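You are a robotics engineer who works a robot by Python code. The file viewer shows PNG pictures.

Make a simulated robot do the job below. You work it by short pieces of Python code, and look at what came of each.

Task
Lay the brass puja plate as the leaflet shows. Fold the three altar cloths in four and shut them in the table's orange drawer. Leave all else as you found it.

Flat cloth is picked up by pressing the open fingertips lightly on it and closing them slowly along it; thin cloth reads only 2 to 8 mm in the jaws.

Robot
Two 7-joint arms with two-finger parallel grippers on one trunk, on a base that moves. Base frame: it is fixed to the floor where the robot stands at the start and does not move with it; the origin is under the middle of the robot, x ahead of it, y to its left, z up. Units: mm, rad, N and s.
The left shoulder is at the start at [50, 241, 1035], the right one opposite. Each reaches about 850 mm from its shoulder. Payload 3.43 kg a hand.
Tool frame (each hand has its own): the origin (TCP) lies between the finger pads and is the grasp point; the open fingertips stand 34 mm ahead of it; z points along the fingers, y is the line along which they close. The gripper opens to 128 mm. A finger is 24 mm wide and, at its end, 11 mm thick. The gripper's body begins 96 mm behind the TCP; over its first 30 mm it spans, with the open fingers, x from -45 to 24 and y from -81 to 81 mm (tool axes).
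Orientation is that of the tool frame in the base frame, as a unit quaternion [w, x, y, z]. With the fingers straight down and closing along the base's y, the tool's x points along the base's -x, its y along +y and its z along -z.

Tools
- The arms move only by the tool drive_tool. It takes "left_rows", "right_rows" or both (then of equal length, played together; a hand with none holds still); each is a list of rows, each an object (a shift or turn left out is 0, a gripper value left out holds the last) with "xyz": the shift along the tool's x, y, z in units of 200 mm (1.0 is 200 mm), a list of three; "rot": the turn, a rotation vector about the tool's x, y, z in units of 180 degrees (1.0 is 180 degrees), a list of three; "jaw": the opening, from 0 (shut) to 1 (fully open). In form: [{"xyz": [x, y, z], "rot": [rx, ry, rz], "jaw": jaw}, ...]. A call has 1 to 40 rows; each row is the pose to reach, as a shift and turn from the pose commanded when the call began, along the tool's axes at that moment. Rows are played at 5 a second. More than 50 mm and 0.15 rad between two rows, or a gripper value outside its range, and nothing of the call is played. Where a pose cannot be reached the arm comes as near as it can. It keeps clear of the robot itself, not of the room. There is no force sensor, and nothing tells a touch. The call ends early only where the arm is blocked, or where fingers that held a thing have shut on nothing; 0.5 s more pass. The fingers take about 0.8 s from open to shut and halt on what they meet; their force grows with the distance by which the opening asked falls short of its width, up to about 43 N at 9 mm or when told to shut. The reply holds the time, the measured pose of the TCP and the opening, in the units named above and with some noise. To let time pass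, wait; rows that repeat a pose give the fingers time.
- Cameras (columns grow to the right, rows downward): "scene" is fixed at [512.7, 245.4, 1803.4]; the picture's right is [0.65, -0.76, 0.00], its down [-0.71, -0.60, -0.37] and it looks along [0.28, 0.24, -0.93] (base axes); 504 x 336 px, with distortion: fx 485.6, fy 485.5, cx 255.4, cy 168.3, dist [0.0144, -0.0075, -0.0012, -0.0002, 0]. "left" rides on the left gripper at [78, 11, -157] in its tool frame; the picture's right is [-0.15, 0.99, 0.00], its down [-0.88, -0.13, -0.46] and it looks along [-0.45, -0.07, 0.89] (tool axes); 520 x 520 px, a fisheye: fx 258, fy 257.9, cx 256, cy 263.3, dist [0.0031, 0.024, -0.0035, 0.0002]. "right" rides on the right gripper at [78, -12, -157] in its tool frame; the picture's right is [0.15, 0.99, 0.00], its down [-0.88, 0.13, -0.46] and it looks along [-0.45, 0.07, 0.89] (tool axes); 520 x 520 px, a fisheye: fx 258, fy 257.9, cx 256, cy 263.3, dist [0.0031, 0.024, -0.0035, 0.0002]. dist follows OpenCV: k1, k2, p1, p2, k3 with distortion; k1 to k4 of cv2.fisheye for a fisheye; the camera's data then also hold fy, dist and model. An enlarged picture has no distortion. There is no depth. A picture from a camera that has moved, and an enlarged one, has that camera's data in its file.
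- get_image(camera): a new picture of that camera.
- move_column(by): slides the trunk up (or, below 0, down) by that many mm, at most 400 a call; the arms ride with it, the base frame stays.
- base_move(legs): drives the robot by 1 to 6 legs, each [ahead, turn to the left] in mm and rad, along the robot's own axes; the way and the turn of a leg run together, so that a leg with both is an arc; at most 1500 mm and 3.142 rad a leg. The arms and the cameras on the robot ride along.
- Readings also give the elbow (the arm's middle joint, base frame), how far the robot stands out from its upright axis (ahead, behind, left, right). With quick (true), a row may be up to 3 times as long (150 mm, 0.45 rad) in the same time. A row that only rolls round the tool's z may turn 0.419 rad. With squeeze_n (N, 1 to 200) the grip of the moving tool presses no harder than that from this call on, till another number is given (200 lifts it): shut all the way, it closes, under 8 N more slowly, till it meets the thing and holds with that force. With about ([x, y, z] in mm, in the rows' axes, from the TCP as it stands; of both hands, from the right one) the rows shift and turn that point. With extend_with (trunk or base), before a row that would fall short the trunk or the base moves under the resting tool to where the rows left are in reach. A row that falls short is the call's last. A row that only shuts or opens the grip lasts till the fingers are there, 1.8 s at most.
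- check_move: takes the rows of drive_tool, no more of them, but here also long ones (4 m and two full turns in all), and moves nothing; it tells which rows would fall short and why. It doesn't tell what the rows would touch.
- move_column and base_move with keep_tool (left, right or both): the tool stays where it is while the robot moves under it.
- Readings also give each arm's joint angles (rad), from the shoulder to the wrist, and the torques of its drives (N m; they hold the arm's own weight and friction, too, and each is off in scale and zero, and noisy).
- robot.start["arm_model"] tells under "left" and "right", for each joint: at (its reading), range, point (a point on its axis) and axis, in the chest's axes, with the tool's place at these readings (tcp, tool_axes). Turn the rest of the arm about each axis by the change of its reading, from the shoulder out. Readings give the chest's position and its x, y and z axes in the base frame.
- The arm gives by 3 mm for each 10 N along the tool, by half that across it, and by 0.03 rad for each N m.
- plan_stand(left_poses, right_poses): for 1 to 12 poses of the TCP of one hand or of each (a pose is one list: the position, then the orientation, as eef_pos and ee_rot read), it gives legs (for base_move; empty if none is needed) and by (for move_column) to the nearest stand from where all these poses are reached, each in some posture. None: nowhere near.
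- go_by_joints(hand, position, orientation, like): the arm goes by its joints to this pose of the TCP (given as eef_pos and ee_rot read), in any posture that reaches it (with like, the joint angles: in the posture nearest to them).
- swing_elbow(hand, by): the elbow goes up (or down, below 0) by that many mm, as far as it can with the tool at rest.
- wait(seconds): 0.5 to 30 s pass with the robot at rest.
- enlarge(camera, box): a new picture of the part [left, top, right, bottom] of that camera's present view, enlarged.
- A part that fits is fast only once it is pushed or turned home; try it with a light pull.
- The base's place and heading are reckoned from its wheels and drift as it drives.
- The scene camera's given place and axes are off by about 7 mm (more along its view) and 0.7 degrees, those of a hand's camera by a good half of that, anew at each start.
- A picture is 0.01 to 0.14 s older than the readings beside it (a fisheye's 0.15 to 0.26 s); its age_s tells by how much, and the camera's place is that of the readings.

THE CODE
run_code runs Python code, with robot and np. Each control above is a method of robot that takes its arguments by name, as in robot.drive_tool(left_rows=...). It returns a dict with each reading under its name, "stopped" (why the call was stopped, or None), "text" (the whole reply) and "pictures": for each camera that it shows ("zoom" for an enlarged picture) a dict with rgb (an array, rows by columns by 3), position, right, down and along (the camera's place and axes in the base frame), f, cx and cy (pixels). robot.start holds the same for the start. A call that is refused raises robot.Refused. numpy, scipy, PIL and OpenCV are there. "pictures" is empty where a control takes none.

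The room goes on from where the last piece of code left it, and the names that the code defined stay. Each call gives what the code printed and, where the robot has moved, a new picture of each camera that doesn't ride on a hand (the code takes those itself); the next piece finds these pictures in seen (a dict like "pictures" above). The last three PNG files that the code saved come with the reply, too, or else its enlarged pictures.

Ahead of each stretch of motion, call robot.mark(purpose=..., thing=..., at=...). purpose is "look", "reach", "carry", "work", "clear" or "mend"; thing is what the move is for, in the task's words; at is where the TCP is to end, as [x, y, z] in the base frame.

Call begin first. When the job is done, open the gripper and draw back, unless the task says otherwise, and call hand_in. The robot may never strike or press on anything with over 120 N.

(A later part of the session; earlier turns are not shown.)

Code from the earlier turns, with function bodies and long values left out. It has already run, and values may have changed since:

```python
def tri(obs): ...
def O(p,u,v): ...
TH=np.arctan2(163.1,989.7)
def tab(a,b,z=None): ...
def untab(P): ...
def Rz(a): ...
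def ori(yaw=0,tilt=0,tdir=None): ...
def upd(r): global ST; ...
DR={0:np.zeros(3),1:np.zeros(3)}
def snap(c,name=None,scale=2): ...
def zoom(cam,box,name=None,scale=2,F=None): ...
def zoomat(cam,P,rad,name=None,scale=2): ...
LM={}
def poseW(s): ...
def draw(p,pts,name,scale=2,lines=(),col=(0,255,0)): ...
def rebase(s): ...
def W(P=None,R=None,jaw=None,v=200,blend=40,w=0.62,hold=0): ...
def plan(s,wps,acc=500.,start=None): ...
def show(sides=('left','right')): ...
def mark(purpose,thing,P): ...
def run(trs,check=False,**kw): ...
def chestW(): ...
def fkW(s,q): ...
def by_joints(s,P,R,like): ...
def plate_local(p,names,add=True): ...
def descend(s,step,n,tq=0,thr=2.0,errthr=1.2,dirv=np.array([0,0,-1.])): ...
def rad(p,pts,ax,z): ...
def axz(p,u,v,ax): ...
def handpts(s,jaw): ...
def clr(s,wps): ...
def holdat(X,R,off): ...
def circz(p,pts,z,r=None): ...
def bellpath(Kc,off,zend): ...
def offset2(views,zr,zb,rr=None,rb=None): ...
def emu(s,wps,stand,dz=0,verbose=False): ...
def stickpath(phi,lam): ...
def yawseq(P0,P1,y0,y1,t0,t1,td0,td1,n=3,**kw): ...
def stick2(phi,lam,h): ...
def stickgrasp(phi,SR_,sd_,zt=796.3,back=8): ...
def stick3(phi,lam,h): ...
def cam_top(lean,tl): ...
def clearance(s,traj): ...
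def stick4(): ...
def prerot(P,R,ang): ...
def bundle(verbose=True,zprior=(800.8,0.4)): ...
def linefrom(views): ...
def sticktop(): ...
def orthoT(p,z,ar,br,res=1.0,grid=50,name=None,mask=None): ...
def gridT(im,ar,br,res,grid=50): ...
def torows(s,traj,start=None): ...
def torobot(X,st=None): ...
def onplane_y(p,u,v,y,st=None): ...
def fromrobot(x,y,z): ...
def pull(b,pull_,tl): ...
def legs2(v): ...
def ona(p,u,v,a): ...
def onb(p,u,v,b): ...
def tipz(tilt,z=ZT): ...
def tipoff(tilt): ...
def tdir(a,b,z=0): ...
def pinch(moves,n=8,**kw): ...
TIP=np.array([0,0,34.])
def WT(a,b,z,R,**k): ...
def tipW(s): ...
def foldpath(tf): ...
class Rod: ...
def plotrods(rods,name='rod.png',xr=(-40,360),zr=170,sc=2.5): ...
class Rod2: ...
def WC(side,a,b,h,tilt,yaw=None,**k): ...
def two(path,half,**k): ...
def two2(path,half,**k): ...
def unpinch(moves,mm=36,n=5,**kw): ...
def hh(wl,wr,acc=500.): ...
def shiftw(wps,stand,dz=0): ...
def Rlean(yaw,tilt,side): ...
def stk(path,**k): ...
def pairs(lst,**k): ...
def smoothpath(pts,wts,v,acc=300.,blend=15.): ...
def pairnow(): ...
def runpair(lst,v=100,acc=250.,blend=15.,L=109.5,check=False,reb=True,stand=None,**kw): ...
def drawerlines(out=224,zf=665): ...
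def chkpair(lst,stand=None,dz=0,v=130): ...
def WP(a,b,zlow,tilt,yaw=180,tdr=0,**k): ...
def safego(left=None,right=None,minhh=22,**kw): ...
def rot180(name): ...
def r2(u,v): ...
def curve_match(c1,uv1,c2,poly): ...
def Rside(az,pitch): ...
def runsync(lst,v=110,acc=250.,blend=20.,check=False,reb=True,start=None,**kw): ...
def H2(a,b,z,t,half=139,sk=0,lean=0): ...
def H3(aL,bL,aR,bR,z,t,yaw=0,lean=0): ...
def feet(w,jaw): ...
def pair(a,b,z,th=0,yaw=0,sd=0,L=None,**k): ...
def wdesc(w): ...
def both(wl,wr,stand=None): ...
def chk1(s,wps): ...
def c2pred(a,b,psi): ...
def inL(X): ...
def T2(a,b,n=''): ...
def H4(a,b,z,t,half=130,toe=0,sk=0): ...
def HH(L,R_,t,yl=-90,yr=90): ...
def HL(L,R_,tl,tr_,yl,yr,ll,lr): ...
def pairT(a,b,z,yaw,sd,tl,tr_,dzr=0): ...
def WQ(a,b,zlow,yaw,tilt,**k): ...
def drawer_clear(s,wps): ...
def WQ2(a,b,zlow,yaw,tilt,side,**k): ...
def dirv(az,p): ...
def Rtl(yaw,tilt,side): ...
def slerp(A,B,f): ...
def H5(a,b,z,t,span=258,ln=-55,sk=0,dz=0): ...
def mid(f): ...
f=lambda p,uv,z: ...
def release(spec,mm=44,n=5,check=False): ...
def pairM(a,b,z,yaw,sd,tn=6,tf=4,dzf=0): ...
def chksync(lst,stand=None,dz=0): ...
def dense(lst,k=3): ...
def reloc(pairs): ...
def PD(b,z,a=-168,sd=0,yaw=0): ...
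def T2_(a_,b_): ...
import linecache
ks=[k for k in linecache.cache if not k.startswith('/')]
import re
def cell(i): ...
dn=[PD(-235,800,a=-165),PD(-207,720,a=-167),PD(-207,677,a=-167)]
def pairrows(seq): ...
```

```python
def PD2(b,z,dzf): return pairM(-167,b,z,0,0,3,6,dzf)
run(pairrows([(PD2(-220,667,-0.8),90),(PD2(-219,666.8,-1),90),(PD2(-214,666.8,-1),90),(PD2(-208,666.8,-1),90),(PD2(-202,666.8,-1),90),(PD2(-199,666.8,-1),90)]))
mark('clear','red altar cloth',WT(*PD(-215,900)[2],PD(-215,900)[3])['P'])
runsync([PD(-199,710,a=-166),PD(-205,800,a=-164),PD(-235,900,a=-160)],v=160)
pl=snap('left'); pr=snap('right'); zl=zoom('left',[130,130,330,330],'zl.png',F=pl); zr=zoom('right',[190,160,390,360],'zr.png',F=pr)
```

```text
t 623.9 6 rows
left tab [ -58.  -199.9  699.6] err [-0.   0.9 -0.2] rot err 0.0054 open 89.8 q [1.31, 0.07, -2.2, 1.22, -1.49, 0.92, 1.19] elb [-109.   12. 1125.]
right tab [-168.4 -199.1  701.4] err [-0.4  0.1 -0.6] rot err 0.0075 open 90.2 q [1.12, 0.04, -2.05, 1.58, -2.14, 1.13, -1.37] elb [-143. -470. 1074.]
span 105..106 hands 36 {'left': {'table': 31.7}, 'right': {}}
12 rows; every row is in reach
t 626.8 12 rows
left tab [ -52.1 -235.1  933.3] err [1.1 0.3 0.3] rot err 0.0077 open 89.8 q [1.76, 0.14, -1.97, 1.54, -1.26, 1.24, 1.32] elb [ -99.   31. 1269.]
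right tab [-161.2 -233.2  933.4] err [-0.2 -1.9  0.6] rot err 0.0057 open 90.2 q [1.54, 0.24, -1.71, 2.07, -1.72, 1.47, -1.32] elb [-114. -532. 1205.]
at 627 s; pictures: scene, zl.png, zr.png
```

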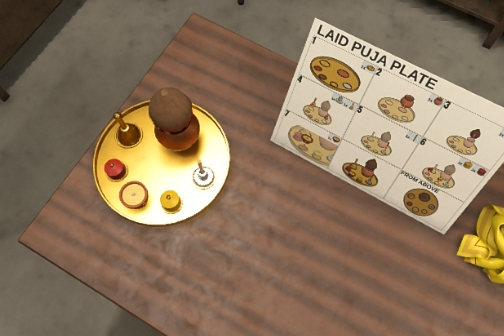

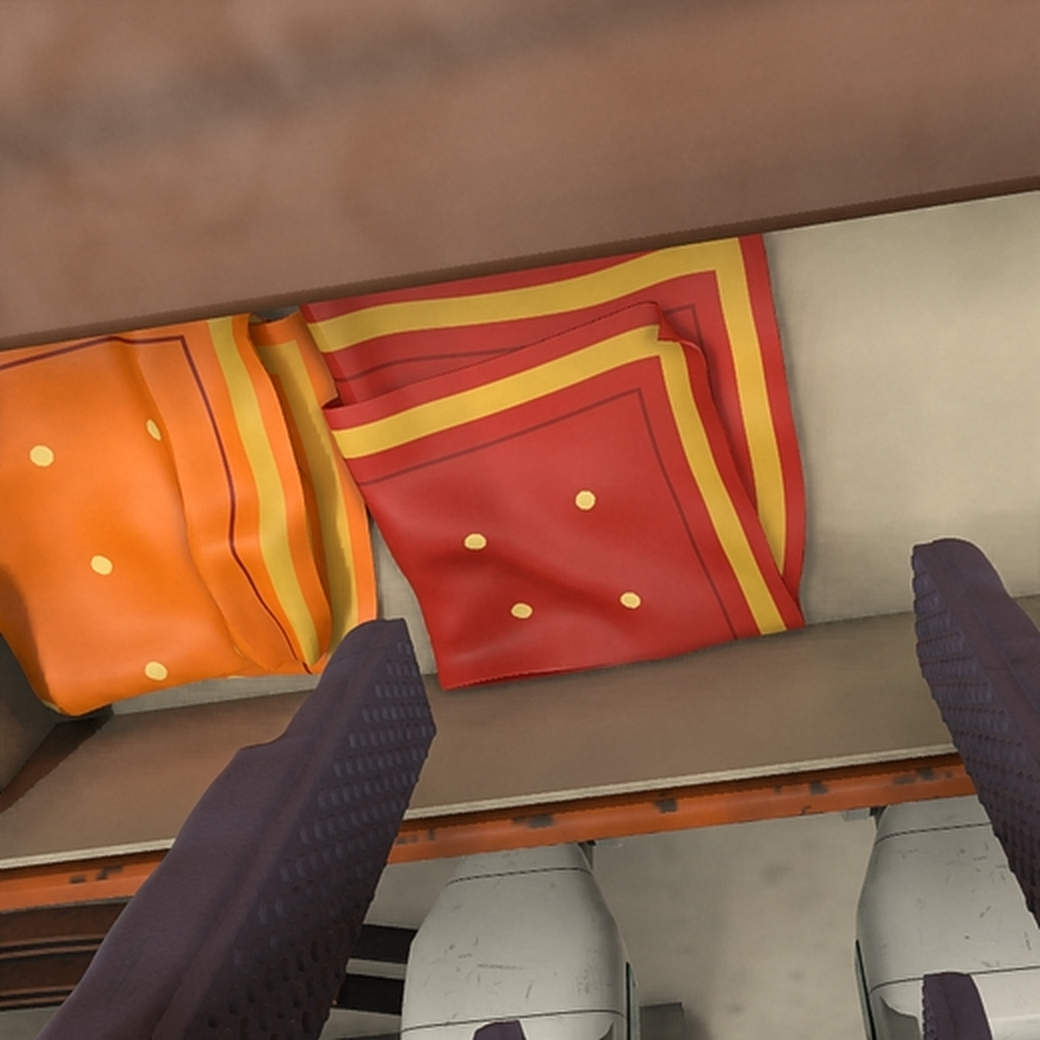

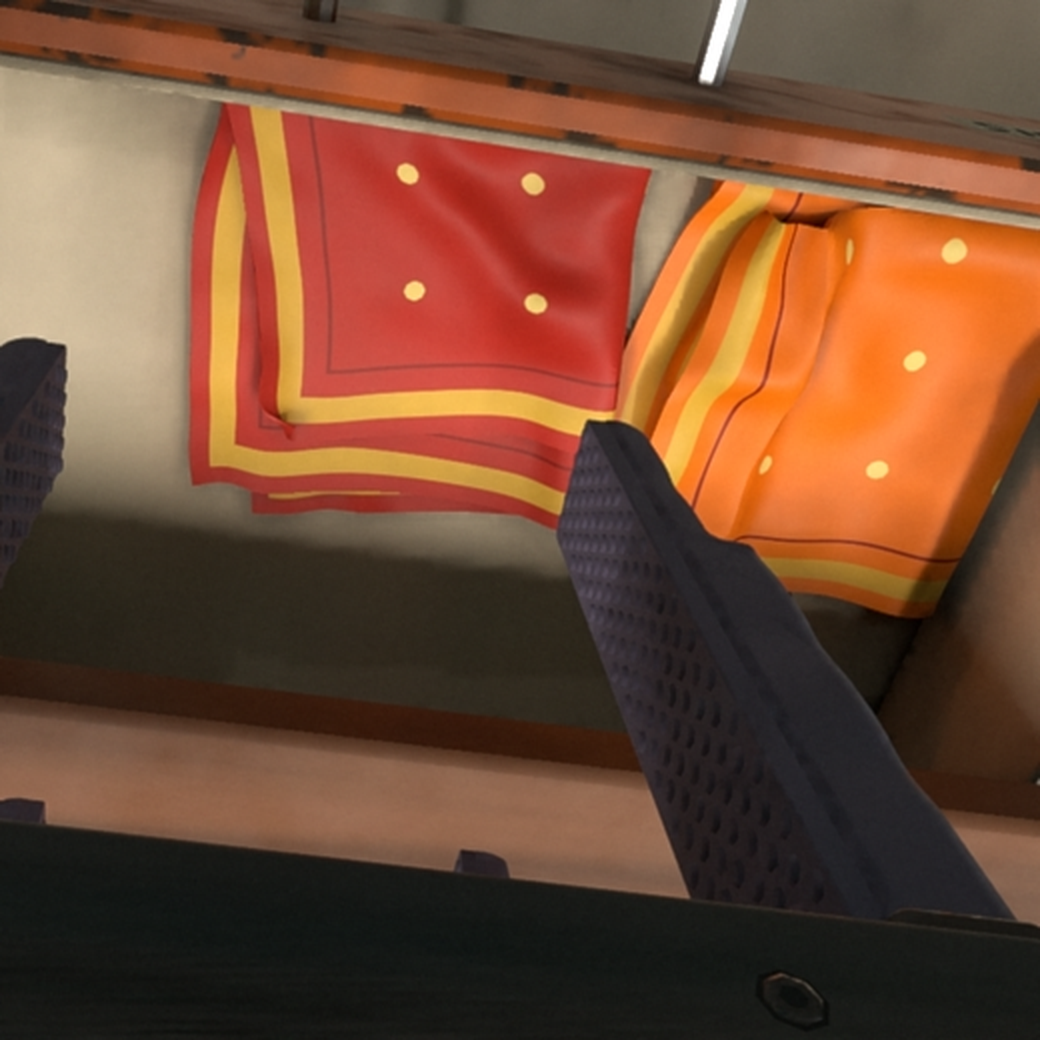

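```python
print('red edge',[f(zr,uv,666).tolist() for uv in [(225,105),(192,260),(192,483)]], 'L2',f(zr,(254,514),664),'L4',f(zr,(290,437),676))
ps=snap('scene'); zs=zoom('scene',[420,195,504,290],'zs.png',F=ps); zsY=zs
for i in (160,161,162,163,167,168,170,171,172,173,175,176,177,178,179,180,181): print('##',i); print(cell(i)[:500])
```

```text
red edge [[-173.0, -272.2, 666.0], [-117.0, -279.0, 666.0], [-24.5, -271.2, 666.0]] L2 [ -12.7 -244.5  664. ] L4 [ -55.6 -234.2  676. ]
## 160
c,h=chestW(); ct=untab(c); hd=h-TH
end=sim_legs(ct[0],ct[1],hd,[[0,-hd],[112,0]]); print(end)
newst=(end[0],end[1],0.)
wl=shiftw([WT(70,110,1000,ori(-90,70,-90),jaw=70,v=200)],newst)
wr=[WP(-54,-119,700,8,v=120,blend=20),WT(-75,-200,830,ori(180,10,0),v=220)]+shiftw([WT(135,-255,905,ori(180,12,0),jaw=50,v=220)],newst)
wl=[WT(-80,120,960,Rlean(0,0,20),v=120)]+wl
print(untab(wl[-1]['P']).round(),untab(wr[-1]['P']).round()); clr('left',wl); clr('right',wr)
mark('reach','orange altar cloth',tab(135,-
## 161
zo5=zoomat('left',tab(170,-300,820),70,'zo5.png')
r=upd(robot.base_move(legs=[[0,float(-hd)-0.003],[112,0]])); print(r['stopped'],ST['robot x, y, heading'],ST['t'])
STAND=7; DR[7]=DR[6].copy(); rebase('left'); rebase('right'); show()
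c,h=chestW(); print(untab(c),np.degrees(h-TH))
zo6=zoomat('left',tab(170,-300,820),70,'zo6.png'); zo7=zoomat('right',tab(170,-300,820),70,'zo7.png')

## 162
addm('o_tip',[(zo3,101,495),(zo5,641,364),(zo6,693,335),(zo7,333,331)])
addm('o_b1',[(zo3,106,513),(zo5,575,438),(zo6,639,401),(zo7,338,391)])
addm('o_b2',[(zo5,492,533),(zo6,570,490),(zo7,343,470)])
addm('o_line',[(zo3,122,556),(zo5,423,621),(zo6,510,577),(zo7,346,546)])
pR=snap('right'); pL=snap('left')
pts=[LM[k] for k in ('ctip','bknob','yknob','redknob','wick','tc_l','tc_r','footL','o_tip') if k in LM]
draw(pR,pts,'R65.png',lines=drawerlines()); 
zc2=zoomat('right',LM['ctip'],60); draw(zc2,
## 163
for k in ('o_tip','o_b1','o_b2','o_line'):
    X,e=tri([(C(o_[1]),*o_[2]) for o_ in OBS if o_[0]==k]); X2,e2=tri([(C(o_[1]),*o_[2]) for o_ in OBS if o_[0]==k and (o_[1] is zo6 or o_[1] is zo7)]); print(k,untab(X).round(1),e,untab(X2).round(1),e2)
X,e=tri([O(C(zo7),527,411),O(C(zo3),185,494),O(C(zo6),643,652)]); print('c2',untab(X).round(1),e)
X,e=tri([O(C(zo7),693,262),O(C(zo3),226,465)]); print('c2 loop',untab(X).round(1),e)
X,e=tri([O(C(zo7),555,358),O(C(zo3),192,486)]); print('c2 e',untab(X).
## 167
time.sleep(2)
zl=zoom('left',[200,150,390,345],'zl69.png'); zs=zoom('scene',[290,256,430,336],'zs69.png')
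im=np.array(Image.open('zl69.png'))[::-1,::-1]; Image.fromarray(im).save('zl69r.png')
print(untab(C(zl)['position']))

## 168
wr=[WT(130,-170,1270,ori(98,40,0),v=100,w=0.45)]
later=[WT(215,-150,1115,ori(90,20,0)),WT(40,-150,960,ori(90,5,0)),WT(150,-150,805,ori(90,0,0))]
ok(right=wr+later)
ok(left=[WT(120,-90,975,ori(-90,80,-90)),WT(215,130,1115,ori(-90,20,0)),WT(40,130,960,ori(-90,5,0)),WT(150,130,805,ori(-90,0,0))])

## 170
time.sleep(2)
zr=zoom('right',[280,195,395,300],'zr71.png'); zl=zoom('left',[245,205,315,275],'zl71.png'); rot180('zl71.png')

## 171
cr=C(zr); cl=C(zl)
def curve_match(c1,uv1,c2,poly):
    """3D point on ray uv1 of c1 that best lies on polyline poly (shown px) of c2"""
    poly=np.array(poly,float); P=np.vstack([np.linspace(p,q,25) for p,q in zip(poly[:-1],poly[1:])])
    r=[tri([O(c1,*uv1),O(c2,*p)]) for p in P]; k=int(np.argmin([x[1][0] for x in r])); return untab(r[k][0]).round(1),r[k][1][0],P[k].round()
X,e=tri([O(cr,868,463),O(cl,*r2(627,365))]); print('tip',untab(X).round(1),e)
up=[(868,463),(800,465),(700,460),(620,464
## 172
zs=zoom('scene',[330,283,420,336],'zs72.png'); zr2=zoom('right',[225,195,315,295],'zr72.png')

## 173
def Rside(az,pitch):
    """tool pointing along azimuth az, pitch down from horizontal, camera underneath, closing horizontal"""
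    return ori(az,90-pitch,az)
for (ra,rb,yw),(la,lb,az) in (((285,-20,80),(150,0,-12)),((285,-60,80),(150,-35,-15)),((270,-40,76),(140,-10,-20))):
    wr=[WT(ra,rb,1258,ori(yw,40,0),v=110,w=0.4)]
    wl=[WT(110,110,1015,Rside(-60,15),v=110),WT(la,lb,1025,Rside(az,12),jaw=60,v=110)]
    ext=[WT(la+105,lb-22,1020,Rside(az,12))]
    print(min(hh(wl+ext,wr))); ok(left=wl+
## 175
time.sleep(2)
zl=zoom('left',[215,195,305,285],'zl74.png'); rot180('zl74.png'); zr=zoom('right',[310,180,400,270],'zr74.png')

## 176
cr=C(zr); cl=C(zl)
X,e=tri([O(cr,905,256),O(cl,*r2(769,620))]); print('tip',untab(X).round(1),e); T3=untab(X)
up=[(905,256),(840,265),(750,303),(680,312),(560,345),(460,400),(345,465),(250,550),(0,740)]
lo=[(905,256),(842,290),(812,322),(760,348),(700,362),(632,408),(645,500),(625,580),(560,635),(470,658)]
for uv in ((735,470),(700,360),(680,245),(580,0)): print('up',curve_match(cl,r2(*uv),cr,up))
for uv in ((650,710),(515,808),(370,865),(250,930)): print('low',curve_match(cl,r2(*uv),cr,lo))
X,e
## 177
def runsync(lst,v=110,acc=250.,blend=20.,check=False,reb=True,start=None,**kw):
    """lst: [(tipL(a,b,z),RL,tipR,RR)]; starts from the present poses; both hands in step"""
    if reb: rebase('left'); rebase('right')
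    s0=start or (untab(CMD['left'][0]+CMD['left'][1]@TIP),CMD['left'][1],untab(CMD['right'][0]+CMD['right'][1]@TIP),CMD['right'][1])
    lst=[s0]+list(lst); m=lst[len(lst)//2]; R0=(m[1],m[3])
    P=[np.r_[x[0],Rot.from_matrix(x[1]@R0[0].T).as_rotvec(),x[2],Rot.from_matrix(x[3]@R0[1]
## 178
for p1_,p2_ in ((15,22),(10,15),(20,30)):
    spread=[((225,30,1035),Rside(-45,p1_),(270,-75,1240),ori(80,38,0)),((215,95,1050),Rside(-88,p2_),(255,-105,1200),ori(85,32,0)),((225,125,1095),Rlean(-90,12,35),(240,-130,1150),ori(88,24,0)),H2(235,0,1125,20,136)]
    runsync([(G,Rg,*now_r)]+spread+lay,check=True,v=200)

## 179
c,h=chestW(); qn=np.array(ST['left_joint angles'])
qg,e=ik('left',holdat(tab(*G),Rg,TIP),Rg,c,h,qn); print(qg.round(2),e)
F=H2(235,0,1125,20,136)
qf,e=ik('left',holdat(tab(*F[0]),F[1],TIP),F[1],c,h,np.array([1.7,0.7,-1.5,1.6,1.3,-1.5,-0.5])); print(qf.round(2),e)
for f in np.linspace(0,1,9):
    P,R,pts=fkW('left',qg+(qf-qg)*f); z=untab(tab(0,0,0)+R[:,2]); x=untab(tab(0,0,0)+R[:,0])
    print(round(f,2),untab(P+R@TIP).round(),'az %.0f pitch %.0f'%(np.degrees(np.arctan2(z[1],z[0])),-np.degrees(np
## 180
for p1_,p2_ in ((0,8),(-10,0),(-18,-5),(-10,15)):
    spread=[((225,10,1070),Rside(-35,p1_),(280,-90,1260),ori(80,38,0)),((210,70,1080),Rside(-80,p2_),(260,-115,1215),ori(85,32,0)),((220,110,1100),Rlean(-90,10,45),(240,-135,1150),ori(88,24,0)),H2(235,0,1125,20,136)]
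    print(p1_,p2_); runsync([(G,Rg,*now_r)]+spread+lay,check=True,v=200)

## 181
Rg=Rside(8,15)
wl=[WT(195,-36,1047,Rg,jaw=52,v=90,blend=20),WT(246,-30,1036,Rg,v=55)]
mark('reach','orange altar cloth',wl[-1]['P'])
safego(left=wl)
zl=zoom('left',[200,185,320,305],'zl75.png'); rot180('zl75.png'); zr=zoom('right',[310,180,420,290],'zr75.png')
at 627 s; pictures: zs.png
```

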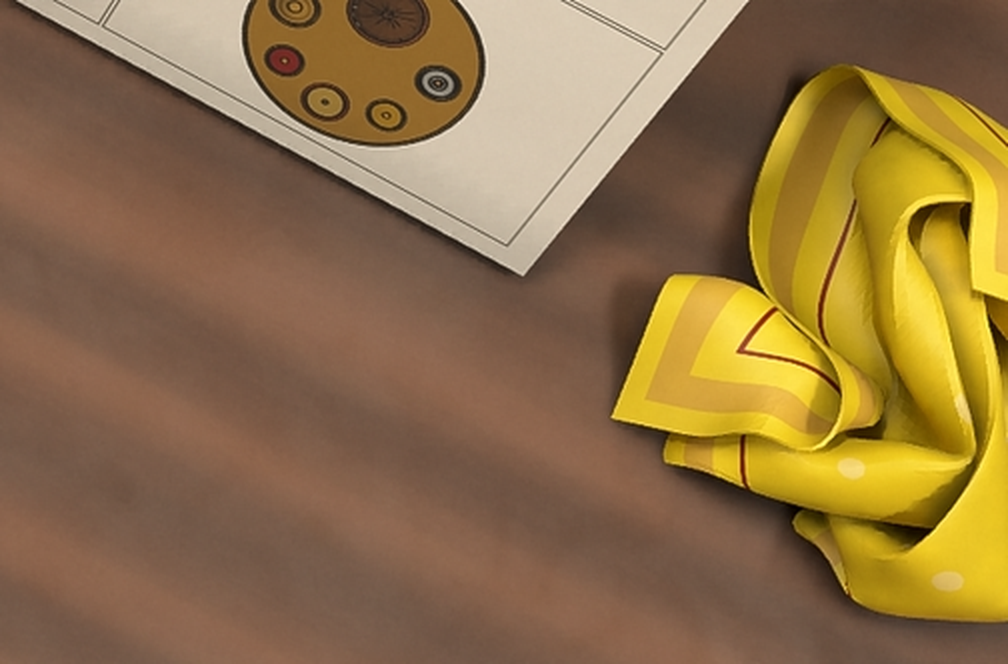

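```python
for z in (820,835): print(z,[f(zs,uv,z).tolist() for uv in [(611,418),(640,348),(668,277),(700,434),(760,440),(820,450),(740,350)]])
print('leaflet corner',f(zs,(524,275),797))
print([k for k in LM]); print({k:untab(LM[k]).round() for k in LM if k.startswith('y')})
```

```text
820 [[421.8, -302.8, 820.0], [445.4, -302.4, 820.0], [469.5, -301.5, 820.0], [430.5, -326.8, 820.0], [437.7, -342.5, 820.0], [443.8, -358.5, 820.0], [459.7, -327.8, 820.0]]
835 [[416.2, -298.9, 835.0], [439.4, -298.5, 835.0], [463.1, -297.7, 835.0], [424.8, -322.6, 835.0], [431.8, -338.0, 835.0], [437.8, -353.8, 835.0], [453.5, -323.6, 835.0]]
leaflet corner [ 457.8 -269.7  797. ]
['cc_fl', 'cc_fr', 'cc_nl', 'cc_nr', 'cocotop', 'dot0', 'dot1', 'dot10', 'dot11', 'dot12', 'dot13', 'dot14', 'dot15', 'dot16', 'dot17', 'dot18', 'dot19', 'dot2', 'dot20', 'dot21', 'dot22', 'dot23', 'dot24', 'dot3', 'dot4', 'dot5', 'dot6', 'dot7', 'dot8', 'dot9', 'footL', 'holdertop', 'redknob', 'ring_bell', 'ring_holder', 'ring_lamp', 'ring_pot', 'ring_red', 'ring_yellow', 'stickR', 'tc_l', 'tc_r', 'mouth', 'stickL', 'wick', 'yknob', 'bknob', 'ctip', 'htop2']
{'yknob': array([574., 271., 840.])}
at 627 s; pictures: none, as the robot has not moved
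```

```python
def Rflat(az,pitch,sgn=1,roll=0):
    z=tdir(*dirv(az,pitch)); x=sgn*tdir(-np.sin(np.radians(az)),np.cos(np.radians(az)),0); y=np.cross(z,x)
    return np.stack([x,y,z],1)@Rz(np.radians(roll))
c,h=chestW(); ct=untab(c); hd=np.degrees(h-TH); print(ct,hd)
newst=(ct[0]+111*np.cos(np.radians(hd)),ct[1]+111*np.sin(np.radians(hd)),hd); print(newst)
for p in (26,32):
  for az in (0,10):
    Rg=Rflat(az,p); Gy=np.array([442,-313,826.])
    wr=[WT(-30,-330,930,ori(330,8,0)),WT(200,-330,930,slerp(ori(300,15,0),Rg,0.6)),WT(*(Gy-dirv(az,p)*70),Rg),WT(*Gy,Rg,jaw=30)]
    print(p,az,emu('right',wr,newst)[:150], clearance('right',[(wr[-1]['P'],Rg,30/128)]))
```

```text
[-470.84615482 -223.37251397 1218.1       ] -1.2067159485290924
(np.float64(-359.87077219239336), np.float64(-225.71013061805021), np.float64(-1.2067159485290924))
26 0 21/21 right hand would fall short: row 15, 16, 17, 18, 19, 20, 21 (row 15: the arm would meet the other arm; short by 39.0 mm and 0.087 rad; another p {'pot': (503, 0), 'bell': (622, 0), 'stick': (427, 0), 'red': (598, 0), 'yellow': (455, 0), 'lamp': (517, 0), 'leaflet': (41, 0), 'table': (2.9, 0)}
26 10 20/20 right hand would fall short: row 16, 17, 18, 19, 20 (row 16: joint 5 at its end ; short by 26.0 mm and 0.052 rad; another posture of the arm rea {'pot': (531, 0), 'bell': (654, 0), 'stick': (459, 0), 'red': (628, 0), 'yellow': (485, 0), 'lamp': (549, 0), 'leaflet': (44, 0), 'table': (2.9, 0)}
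32 0 20/20 right hand would fall short: row 14, 15, 16, 17, 18, 19, 20 (row 14: the arm would meet the other arm; short by 23.0 mm and 0.052 rad; another p {'pot': (502, 0), 'bell': (624, 0), 'stick': (429, 0), 'red': (600, 0), 'yellow': (457, 0), 'lamp': (521, 0), 'leaflet': (41, 0), 'table': (4.3, 0)}
32 10 20/20 every row is in reach {'pot': (528, 0), 'bell': (655, 0), 'stick': (460, 0), 'red': (629, 0), 'yellow': (486, 0), 'lamp': (550, 0), 'leaflet': (41, 0), 'table': (4.3, 0)}
at 627 s; pictures: scene
```

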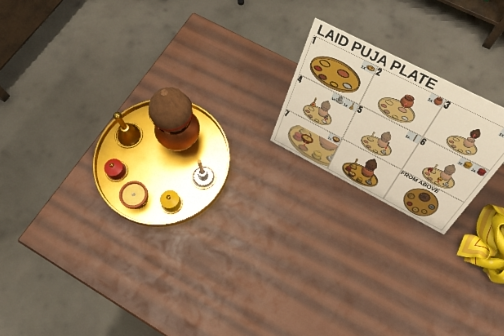

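```python
refz=zoom('right',[100,130,300,330],'z1.png',F=pr); refl=zoom('left',[330,90,500,260],'z2.png',F=pl)
mark('reach','yellow altar cloth',tab(-50,-235,934))
r=upd(robot.base_move(legs=[[111,0.02]])); print(r['stopped'])
STAND=13; DR[13]=DR[12].copy(); rebase('left'); rebase('right'); c1,h1=chestW(); print(untab(c1),np.degrees(h1-TH)); show()
pl=snap('left'); pr=snap('right','R.png')
```

```text
None
[-362.51059471 -224.69024547 1218.        ] -0.21087335663734474
left tab [  56.2 -229.   933. ] err [0. 0. 0.] rot err 0.0 open 89.8 q [1.76, 0.14, -1.97, 1.54, -1.26, 1.24, 1.32] elb [   5.   36. 1269.]
right tab [ -52.9 -229.2  932.7] err [0. 0. 0.] rot err 0.0 open 90.2 q [1.54, 0.24, -1.71, 2.06, -1.72, 1.47, -1.32] elb [-1.000e+00 -5.270e+02  1.204e+03]
at 628 s; pictures: scene, z1.png, z2.png, R.png
```

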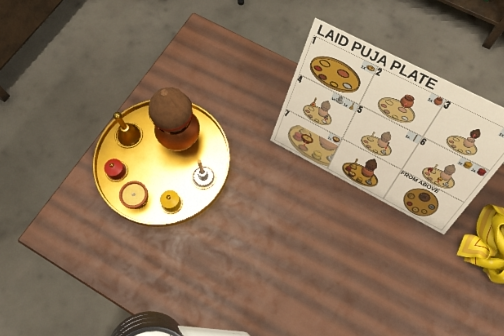

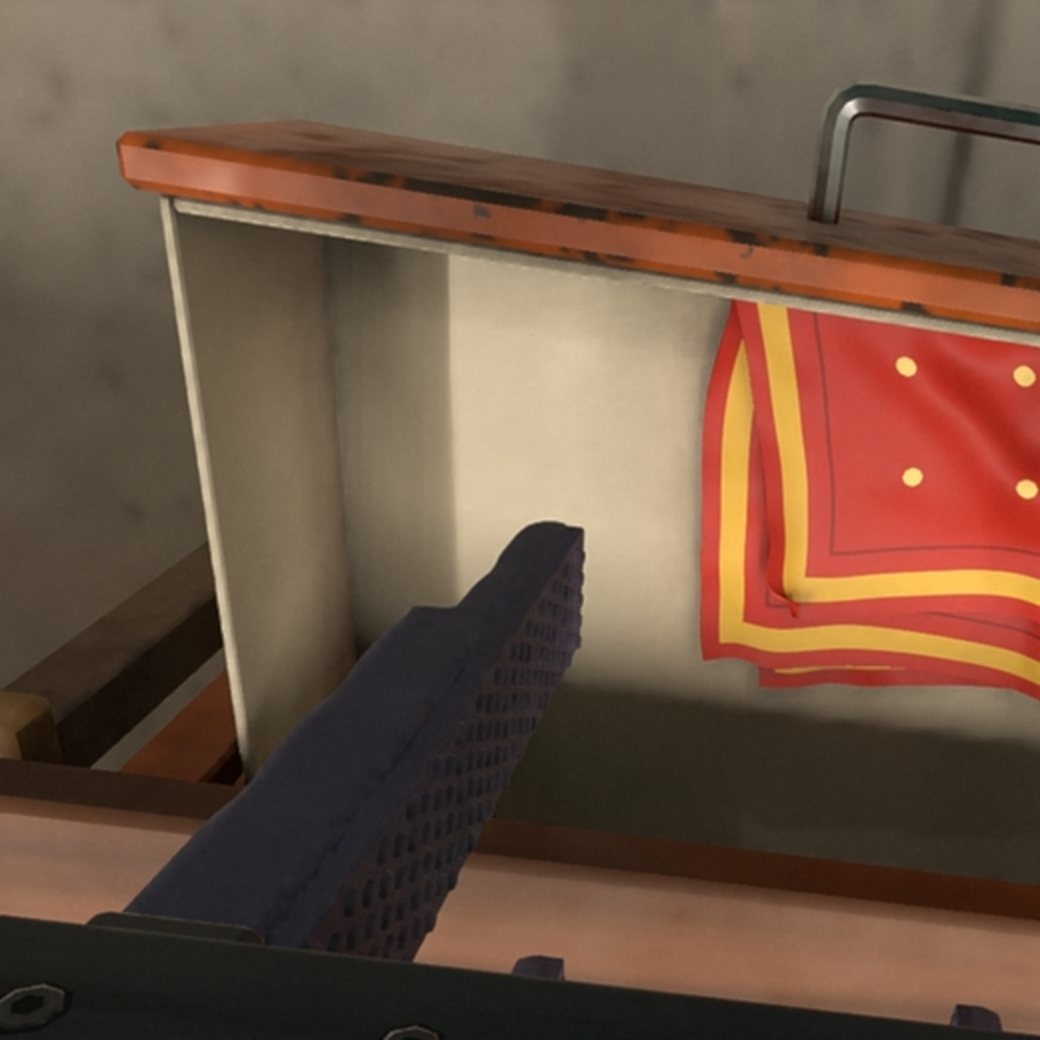

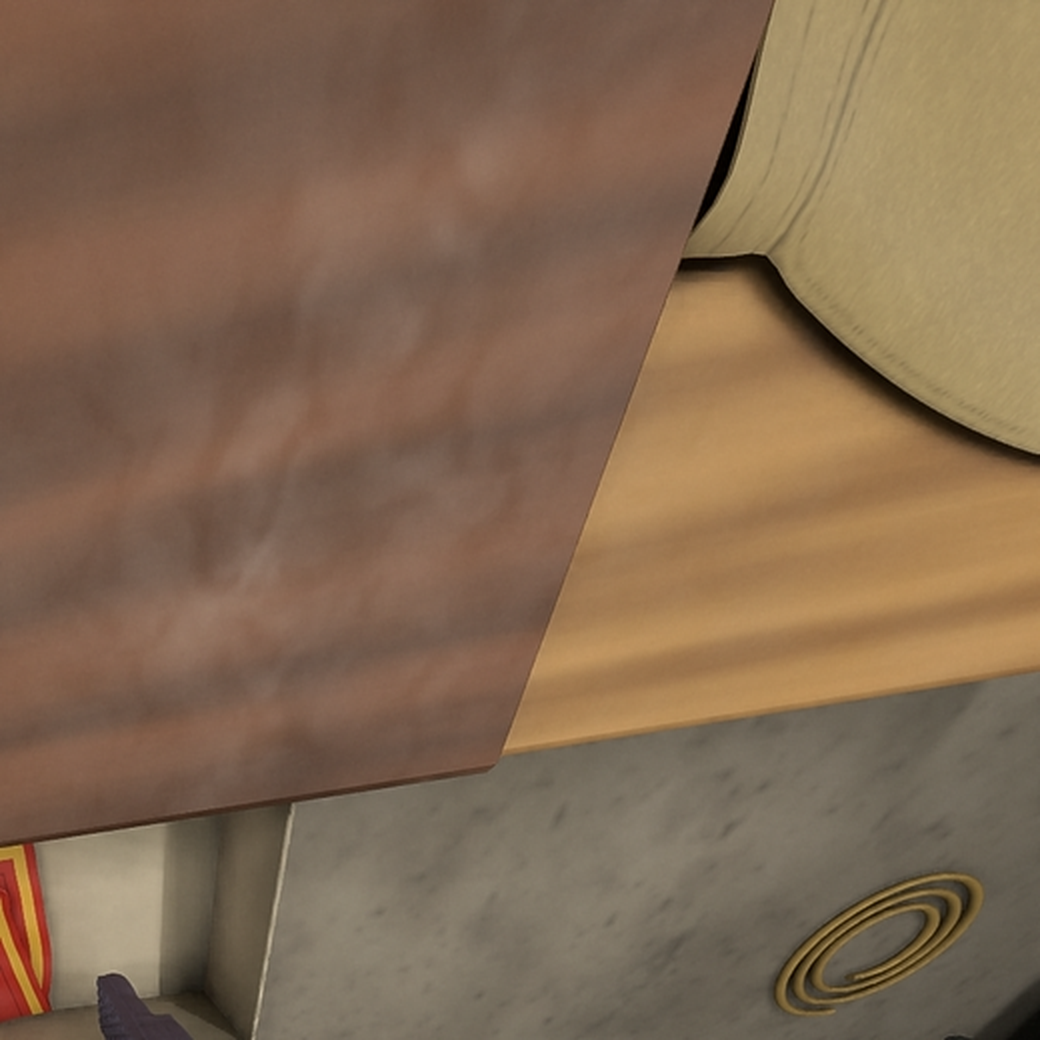

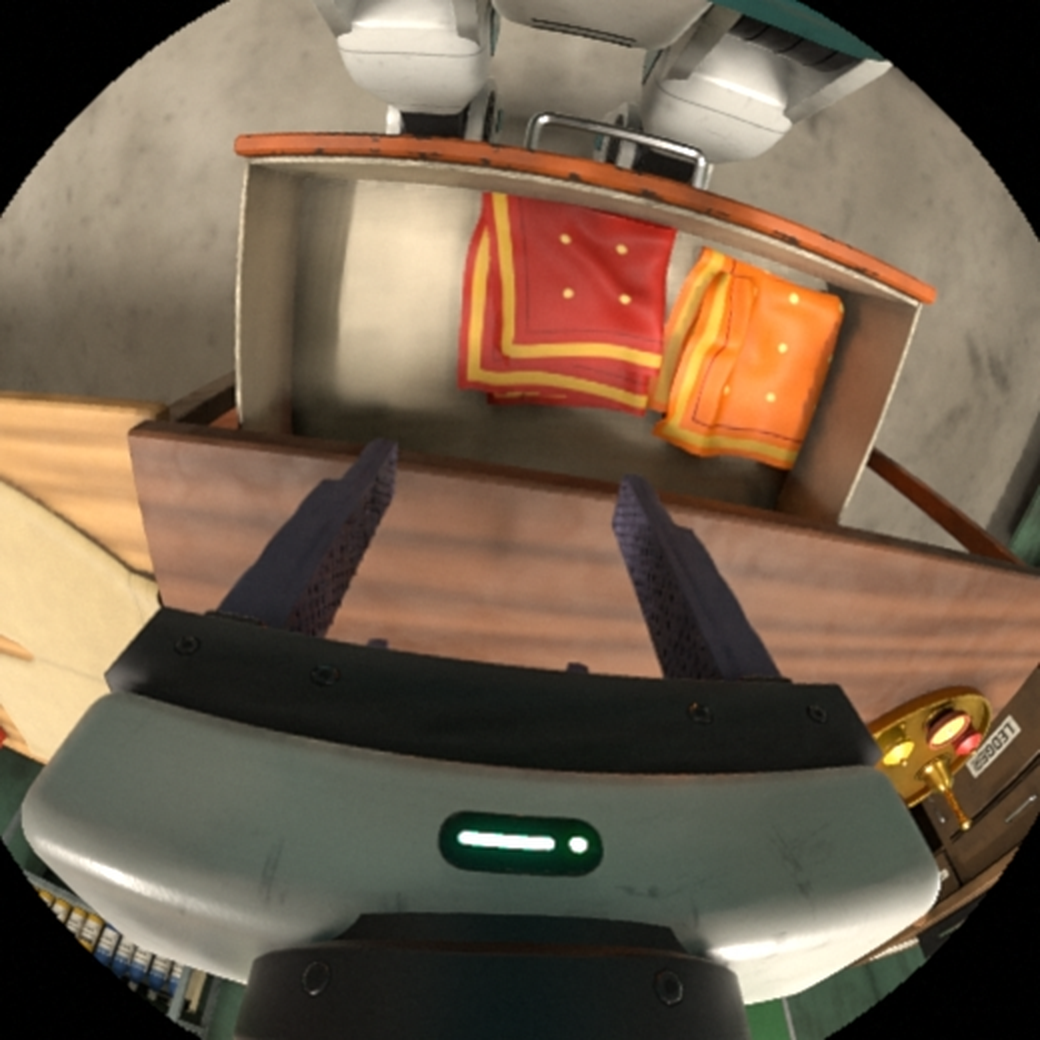

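```python
reloc([((None,(-191.2,-420.9)),(pr,(250,166)),760),((None,(-189.1,52.4)),(pr,(914,306)),760),((None,(-5.8,-501.6)),(pr,(130,433)),798)])
Gy=np.array([442,-313,826.])
wl=[WT(90,-150,940,ori(-140,4,0),v=200,w=0.72,blend=30),WT(120,-110,965,Rlean(-90,15,30),v=200,w=0.72,blend=30),WT(135,-90,975,Rside(-50,14),jaw=46,v=200,w=0.72,blend=0)]
print('L',chk1('left',wl))
for p in (28,32,36):
  for az in (0,5,10):
    Rg=Rflat(az,p)
    wr=[WT(-30,-330,915,ori(335,8,0),v=150,w=0.72),WT(200,-340,920,slerp(ori(300,15,0),Rg,0.6),v=200,w=0.72),WT(*(Gy-dirv(az,p)*80),Rg,jaw=30,v=200,w=0.72,blend=0),WT(*Gy,Rg,jaw=30)]
    rebase('left'); rebase('right'); trs={'left':plan('left',wl),'right':plan('right',wr)}; n=max(map(len,trs.values())); trs={s:t+[t[-1]]*(n-len(t)) for s,t in trs.items()}
    t=robot.check_move(**{s+'_rows':torows(s,t[::-1][::int(np.ceil(n/40))][::-1]) for s,t in trs.items()})['text']
    print(p,az,n,min(hh(wl,wr)),t[:170])
```

```text
before [ 4.2  2.3  3.4 -3.6 -1.   3.9]
after [ 1.8  1.5  1.6 -4.4 -3.4  2.9] DR [-1.36859568e+01  1.46705857e+00  4.67099726e-03] change [-1.74494423e+00 -9.51363862e-01 -1.07418805e-03]
[-364.8 -225.  1218. ] -0.27241979822157875
L ok
28 0 21 17 every row is in reach
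28 5 21 17 right hand would fall short: row 16, 17, 18 (row 16: joint 3, 5 at its end (1 is at the shoulder); short by 8.0 mm and 0.017 rad; another posture of the arm reaches the l
28 10 21 17 right hand would fall short: row 14, 15, 16, 17, 18, 19, 20, 21 (row 14: joint 5 at its end (1 is at the shoulder); short by 15.0 mm and 0.035 rad; another posture of the
32 0 21 17 every row is in reach
32 5 21 17 every row is in reach
32 10 21 17 every row is in reach
36 0 21 17 every row is in reach
36 5 21 17 every row is in reach
36 10 21 17 every row is in reach
at 628 s; pictures: scene
```

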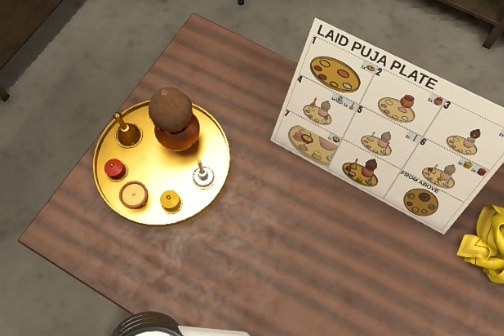

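```python
Rg=Rflat(2,32)
wl=[WT(70,-150,915,ori(-175,-3,0),v=200,w=0.72,blend=30),WT(105,-100,950,ori(-125,6,0),v=200,w=0.72,blend=30),WT(125,-90,968,Rlean(-90,15,30),v=200,w=0.72,blend=30),WT(135,-90,975,Rside(-50,14),jaw=46,v=200,w=0.72,blend=0)]
wr=[WT(-50,-300,905,ori(355,4,0),v=170,w=0.72,blend=30),WT(20,-360,920,ori(330,10,0),v=170,w=0.72,blend=30),WT(200,-350,920,slerp(ori(300,15,0),Rg,0.6),v=200,w=0.72,blend=30),WT(*(Gy-dirv(2,32)*80),Rg,jaw=30,v=180,w=0.72,blend=0)]
print(hh(wl,wr)); rebase('left'); rebase('right'); print({s:{k:v for k,v in clearance(s,plan(s,w)).items() if v[0]<100} for s,w in(('left',wl),('right',wr))})
mark('reach','yellow altar cloth',holdat(tab(*Gy),Rg,TIP))
safego(left=wl,right=wr)
pl=snap('left'); pr=snap('right','R.png'); ps=snap('scene')
zl=zoomat('left',tab(450,-330,825),90,'zl.png'); zr=zoomat('right',tab(445,-320,825),70,'zr.png')
```

```text
[34, 38, 39, 48, 74, 93, 101, 112, 130, 145, 148, 154, 162, 149, 139, 126, 124, 124, 122, 121, 121, 122]
{'left': {}, 'right': {'table': (46.6, 17)}}
22 rows; every row is in reach
t 633.3 22 rows
left tab [114.1 -64.5 984.1] err [-0.3 -0.3 -0.9] rot err 0.0032 open 45.6 q [0.46, 1.24, -0.94, 2.07, -0.64, 0.09, 1.7] elb [-237.  301. 1119.]
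right tab [ 345.2 -316.5  886.9] err [ 0.2  0.1 -0.5] rot err 0.0024 open 30.2 q [1.33, 0.29, -1.88, 1.21, -2.86, 0.83, 0.1] elb [ -13. -541. 1140.]
at 633 s; pictures: scene, R.png, zl.png, zr.png
```

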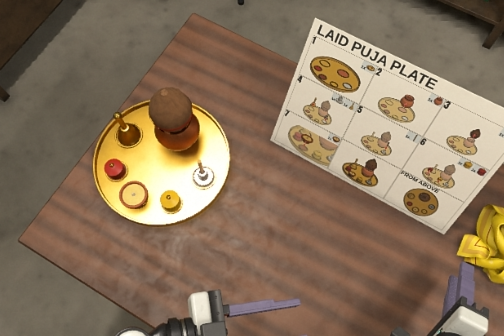

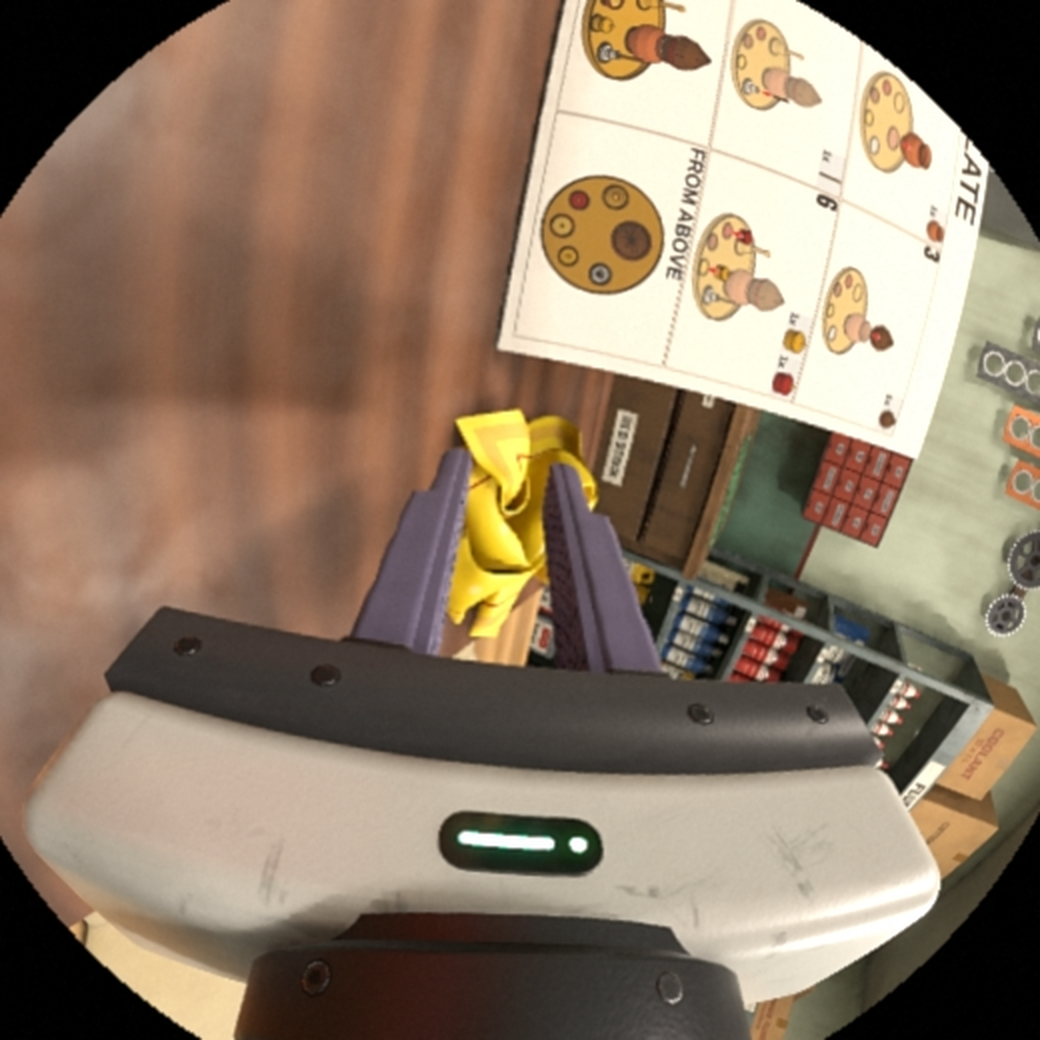

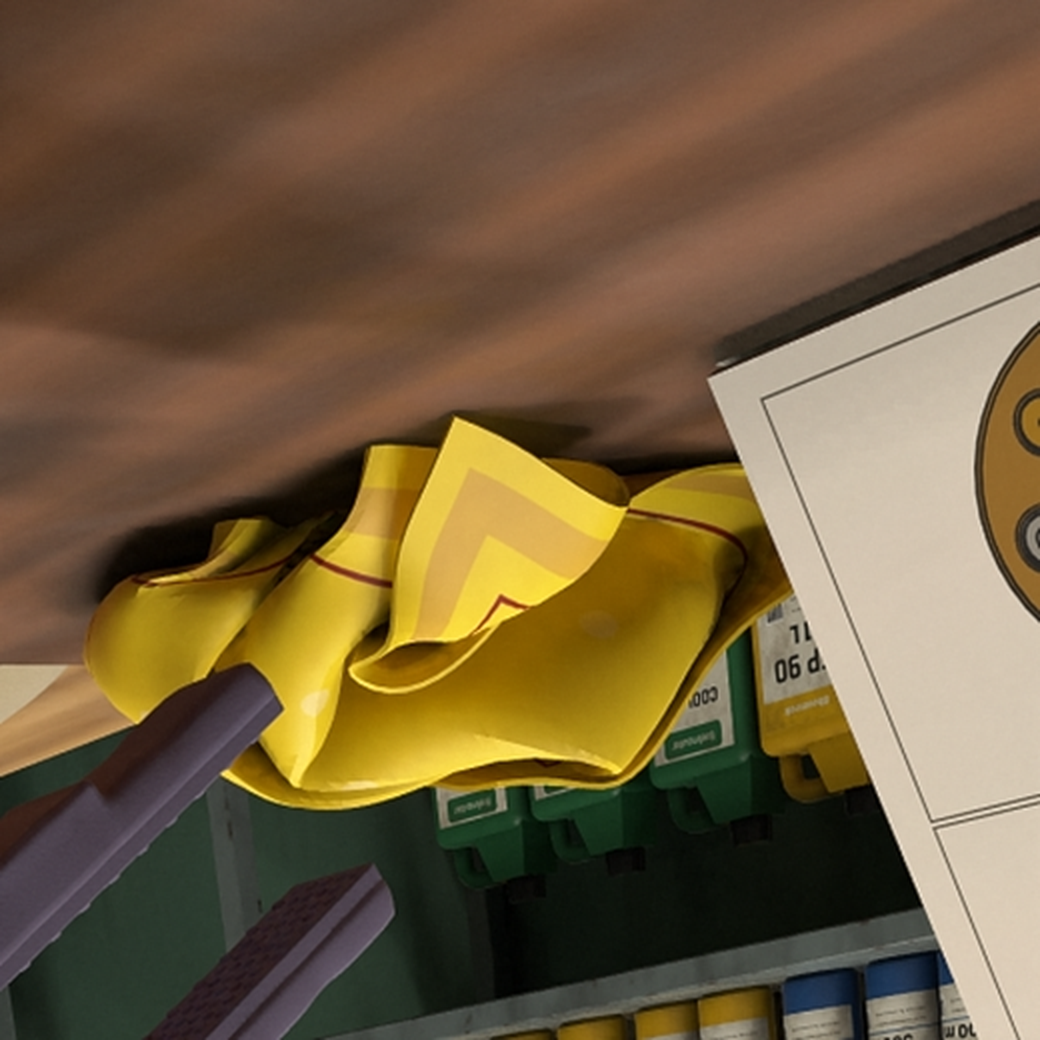

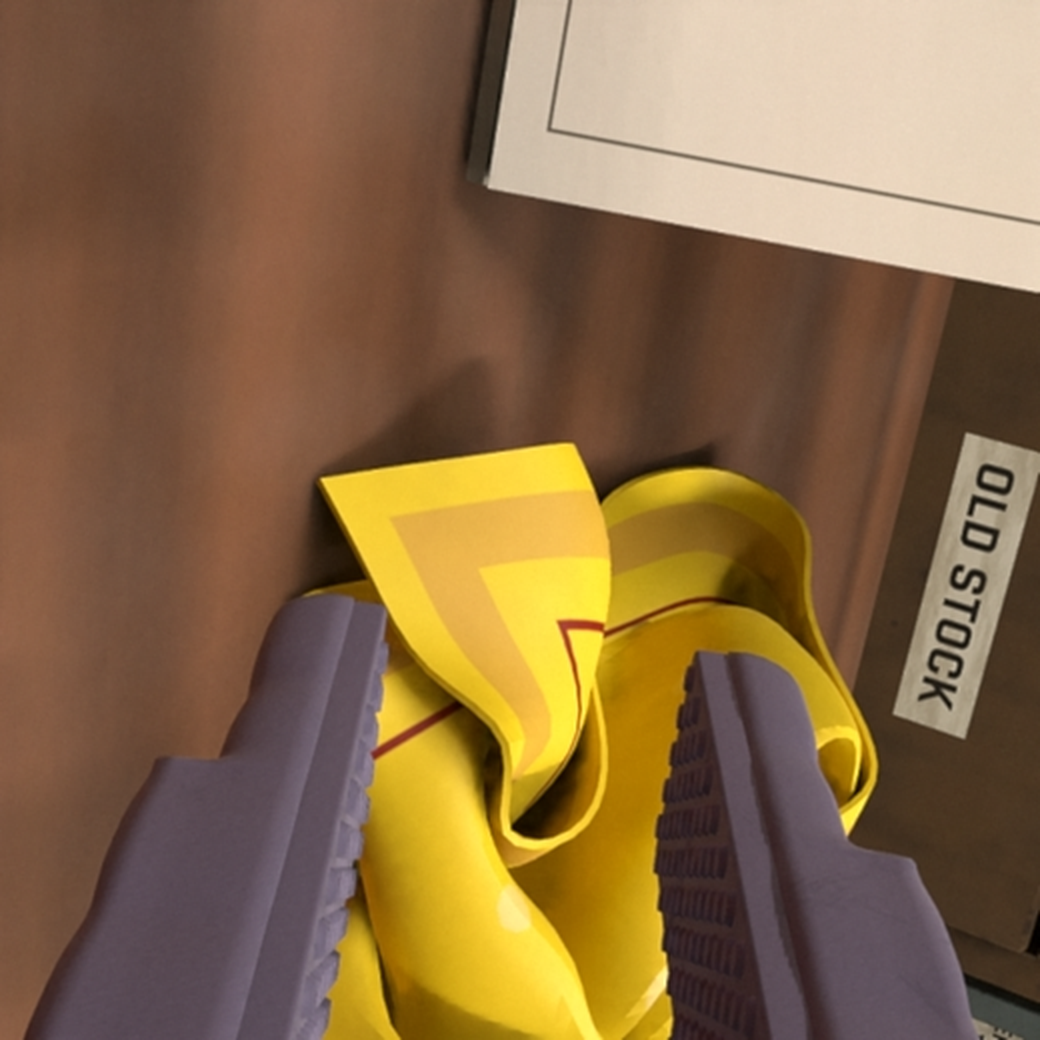

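```python
for nm,a_,b_,c_ in [('tip',(455,416),(319,479),(611,418)),('so',(471,467),(392,517),(646,399)),('si',(486,535),(481,570),(691,374)),('rl',(501,598),(562,624),(740,351)),('e1end',(627,510),(575,443),(668,277)),('under',(368,447),(305,594),(665,462))]:
    X,e=tri([O(zl,*a_),O(zr,*b_)]); X3,e3=tri([O(zl,*a_),O(zr,*b_),O(zsY,*c_)]); X2,e2=tri([O(zr,*b_),O(zsY,*c_)]); print(nm,untab(X).round(1),e,untab(X3).round(1),e3,untab(X2).round(1),e2)
for uv in [(370,580),(420,665),(490,720),(503,790)]: print('e2',curve_match(zr,uv,zsY,[(611,418),(660,430),(700,434),(745,434),(790,445),(820,450)]))
print('leaflet',untab(tri([O(zl,708,378),O(zr,489,187)])[0]).round(1),untab(tri([O(zsY,524,275),O(zr,489,187)])[0]).round(1))
zs=zoom('scene',[420,215,504,310],'zs.png',F=ps); PR,RR_=poseW('right'); tipR=PR+RR_@TIP
_=draw(zs,[tipR+RR_@np.array([x,y,0]) for x in(-10,10) for y in(-15,15,-26,26)],'zs.png')
```

```text
tip [ 433.2 -317.2  804.5] [1.9, 1.9] [ 433.2 -309.9  805.6] [4.2, 8.2, 12.0] [ 441.  -311.1  796.4] [9.5, 9.5]
so [ 441.  -321.7  811.8] [1.8, 1.8] [ 441.  -314.5  812.8] [4.3, 7.9, 11.7] [ 448.2 -315.5  804.7] [9.3, 9.3]
si [ 449.8 -327.8  822. ] [1.8, 1.8] [ 450.2 -320.6  822.8] [4.6, 8.0, 12.1] [ 457.4 -321.5  815.4] [9.6, 9.6]
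rl [ 459.4 -334.7  831.5] [2.1, 2.1] [ 459.9 -327.7  832.1] [4.5, 8.0, 12.0] [ 466.8 -328.5  825.2] [9.5, 9.5]
e1end [ 474.1 -312.7  820.5] [2.1, 2.1] [ 475.  -305.5  820.9] [5.2, 8.4, 12.9] [ 483.6 -306.   812.1] [9.9, 9.9]
under [ 426.6 -332.3  807. ] [0.2, 0.2] [ 428.1 -326.5  807.4] [5.3, 5.9, 10.9] [ 434.4 -326.8  801.7] [8.1, 8.1]
e2 (array([ 458.6, -338.9,  795.7]), 0.1, array([749., 435.]))
e2 (array([ 458.3, -349.1,  807. ]), 0.0, array([798., 446.]))
e2 (array([ 453.8, -350.8,  823.2]), 0.7, array([820., 450.]))
e2 (array([ 449.5, -353.3,  830.1]), 5.5, array([820., 450.]))
leaflet [ 459.9 -278.7  808.2] [ 469.8 -271.6  797.7]
at 633 s; pictures: zs.png
```

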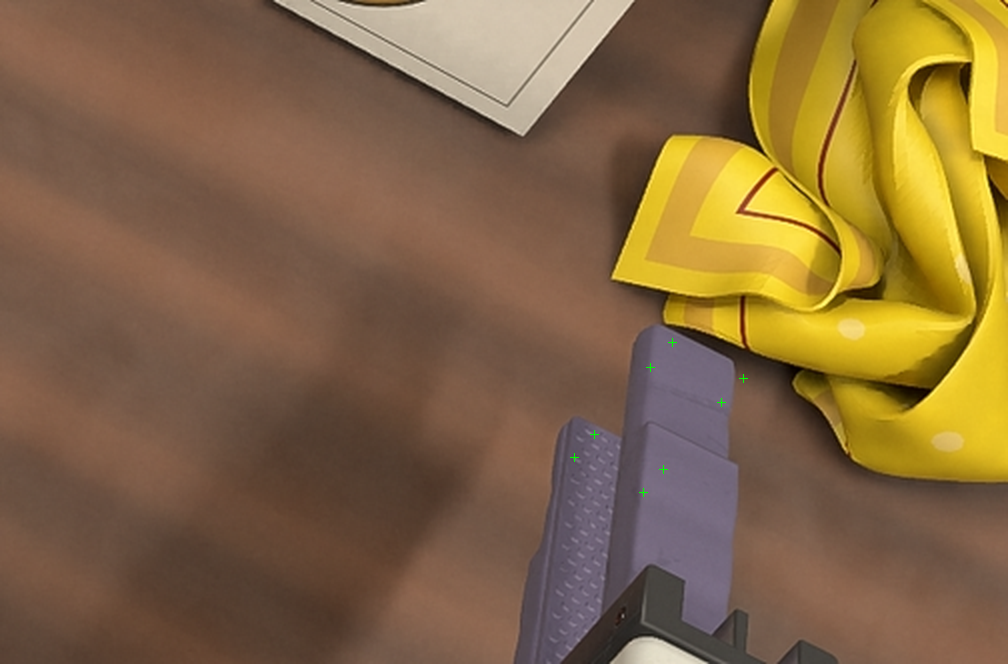

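```python
sg=1 if Rg[2,1]<0 else -1
CC=np.array([0,sg*22.,30.])
def WCt(a,b,z,R,**k): return W(holdat(tab(a,b,z+4),R,CC),R,**k)
print(untab(poseW('right')[0]+poseW('right')[1]@CC))
for p in (32,28,36):
    R1=Rflat(0,p)
    w=[WCt(440,-319,828,R1,v=90,blend=10),WCt(445,-319,800,R1,v=40,blend=0),WCt(330,-328,800,Rflat(0,44),v=110),WCt(225,-335,800,Rflat(0,55),v=110)]
    print(p,chk1('right',w),hh([W()],w)[-1],{k:v for k,v in clearance('right',plan('right',w)).items() if v[0]<100})
```

```text
[ 359.00183907 -315.96120307  852.35620646]
32 l short: row 8, 9 (row 8: the arm is stretched; short by 9.0 mm and 0.0 rad; another posture of the arm reaches the last /19 117 {'leaflet': (37, 8), 'table': (-1.5, 15)}
28 l short: row 7, 8 (row 7: the arm is stretched; short by 4.0 mm and 0.0 rad; another posture of the arm reaches the last /18 117 {'leaflet': (37, 7), 'table': (-1.6, 11)}
36 l short: row 6, 7, 8, 9 (row 6: the arm is stretched; short by 3.0 mm and 0.0 rad; another posture of the arm reaches th /20 117 {'leaflet': (36, 8), 'table': (-1.5, 16)}
at 633 s; pictures: scene
```

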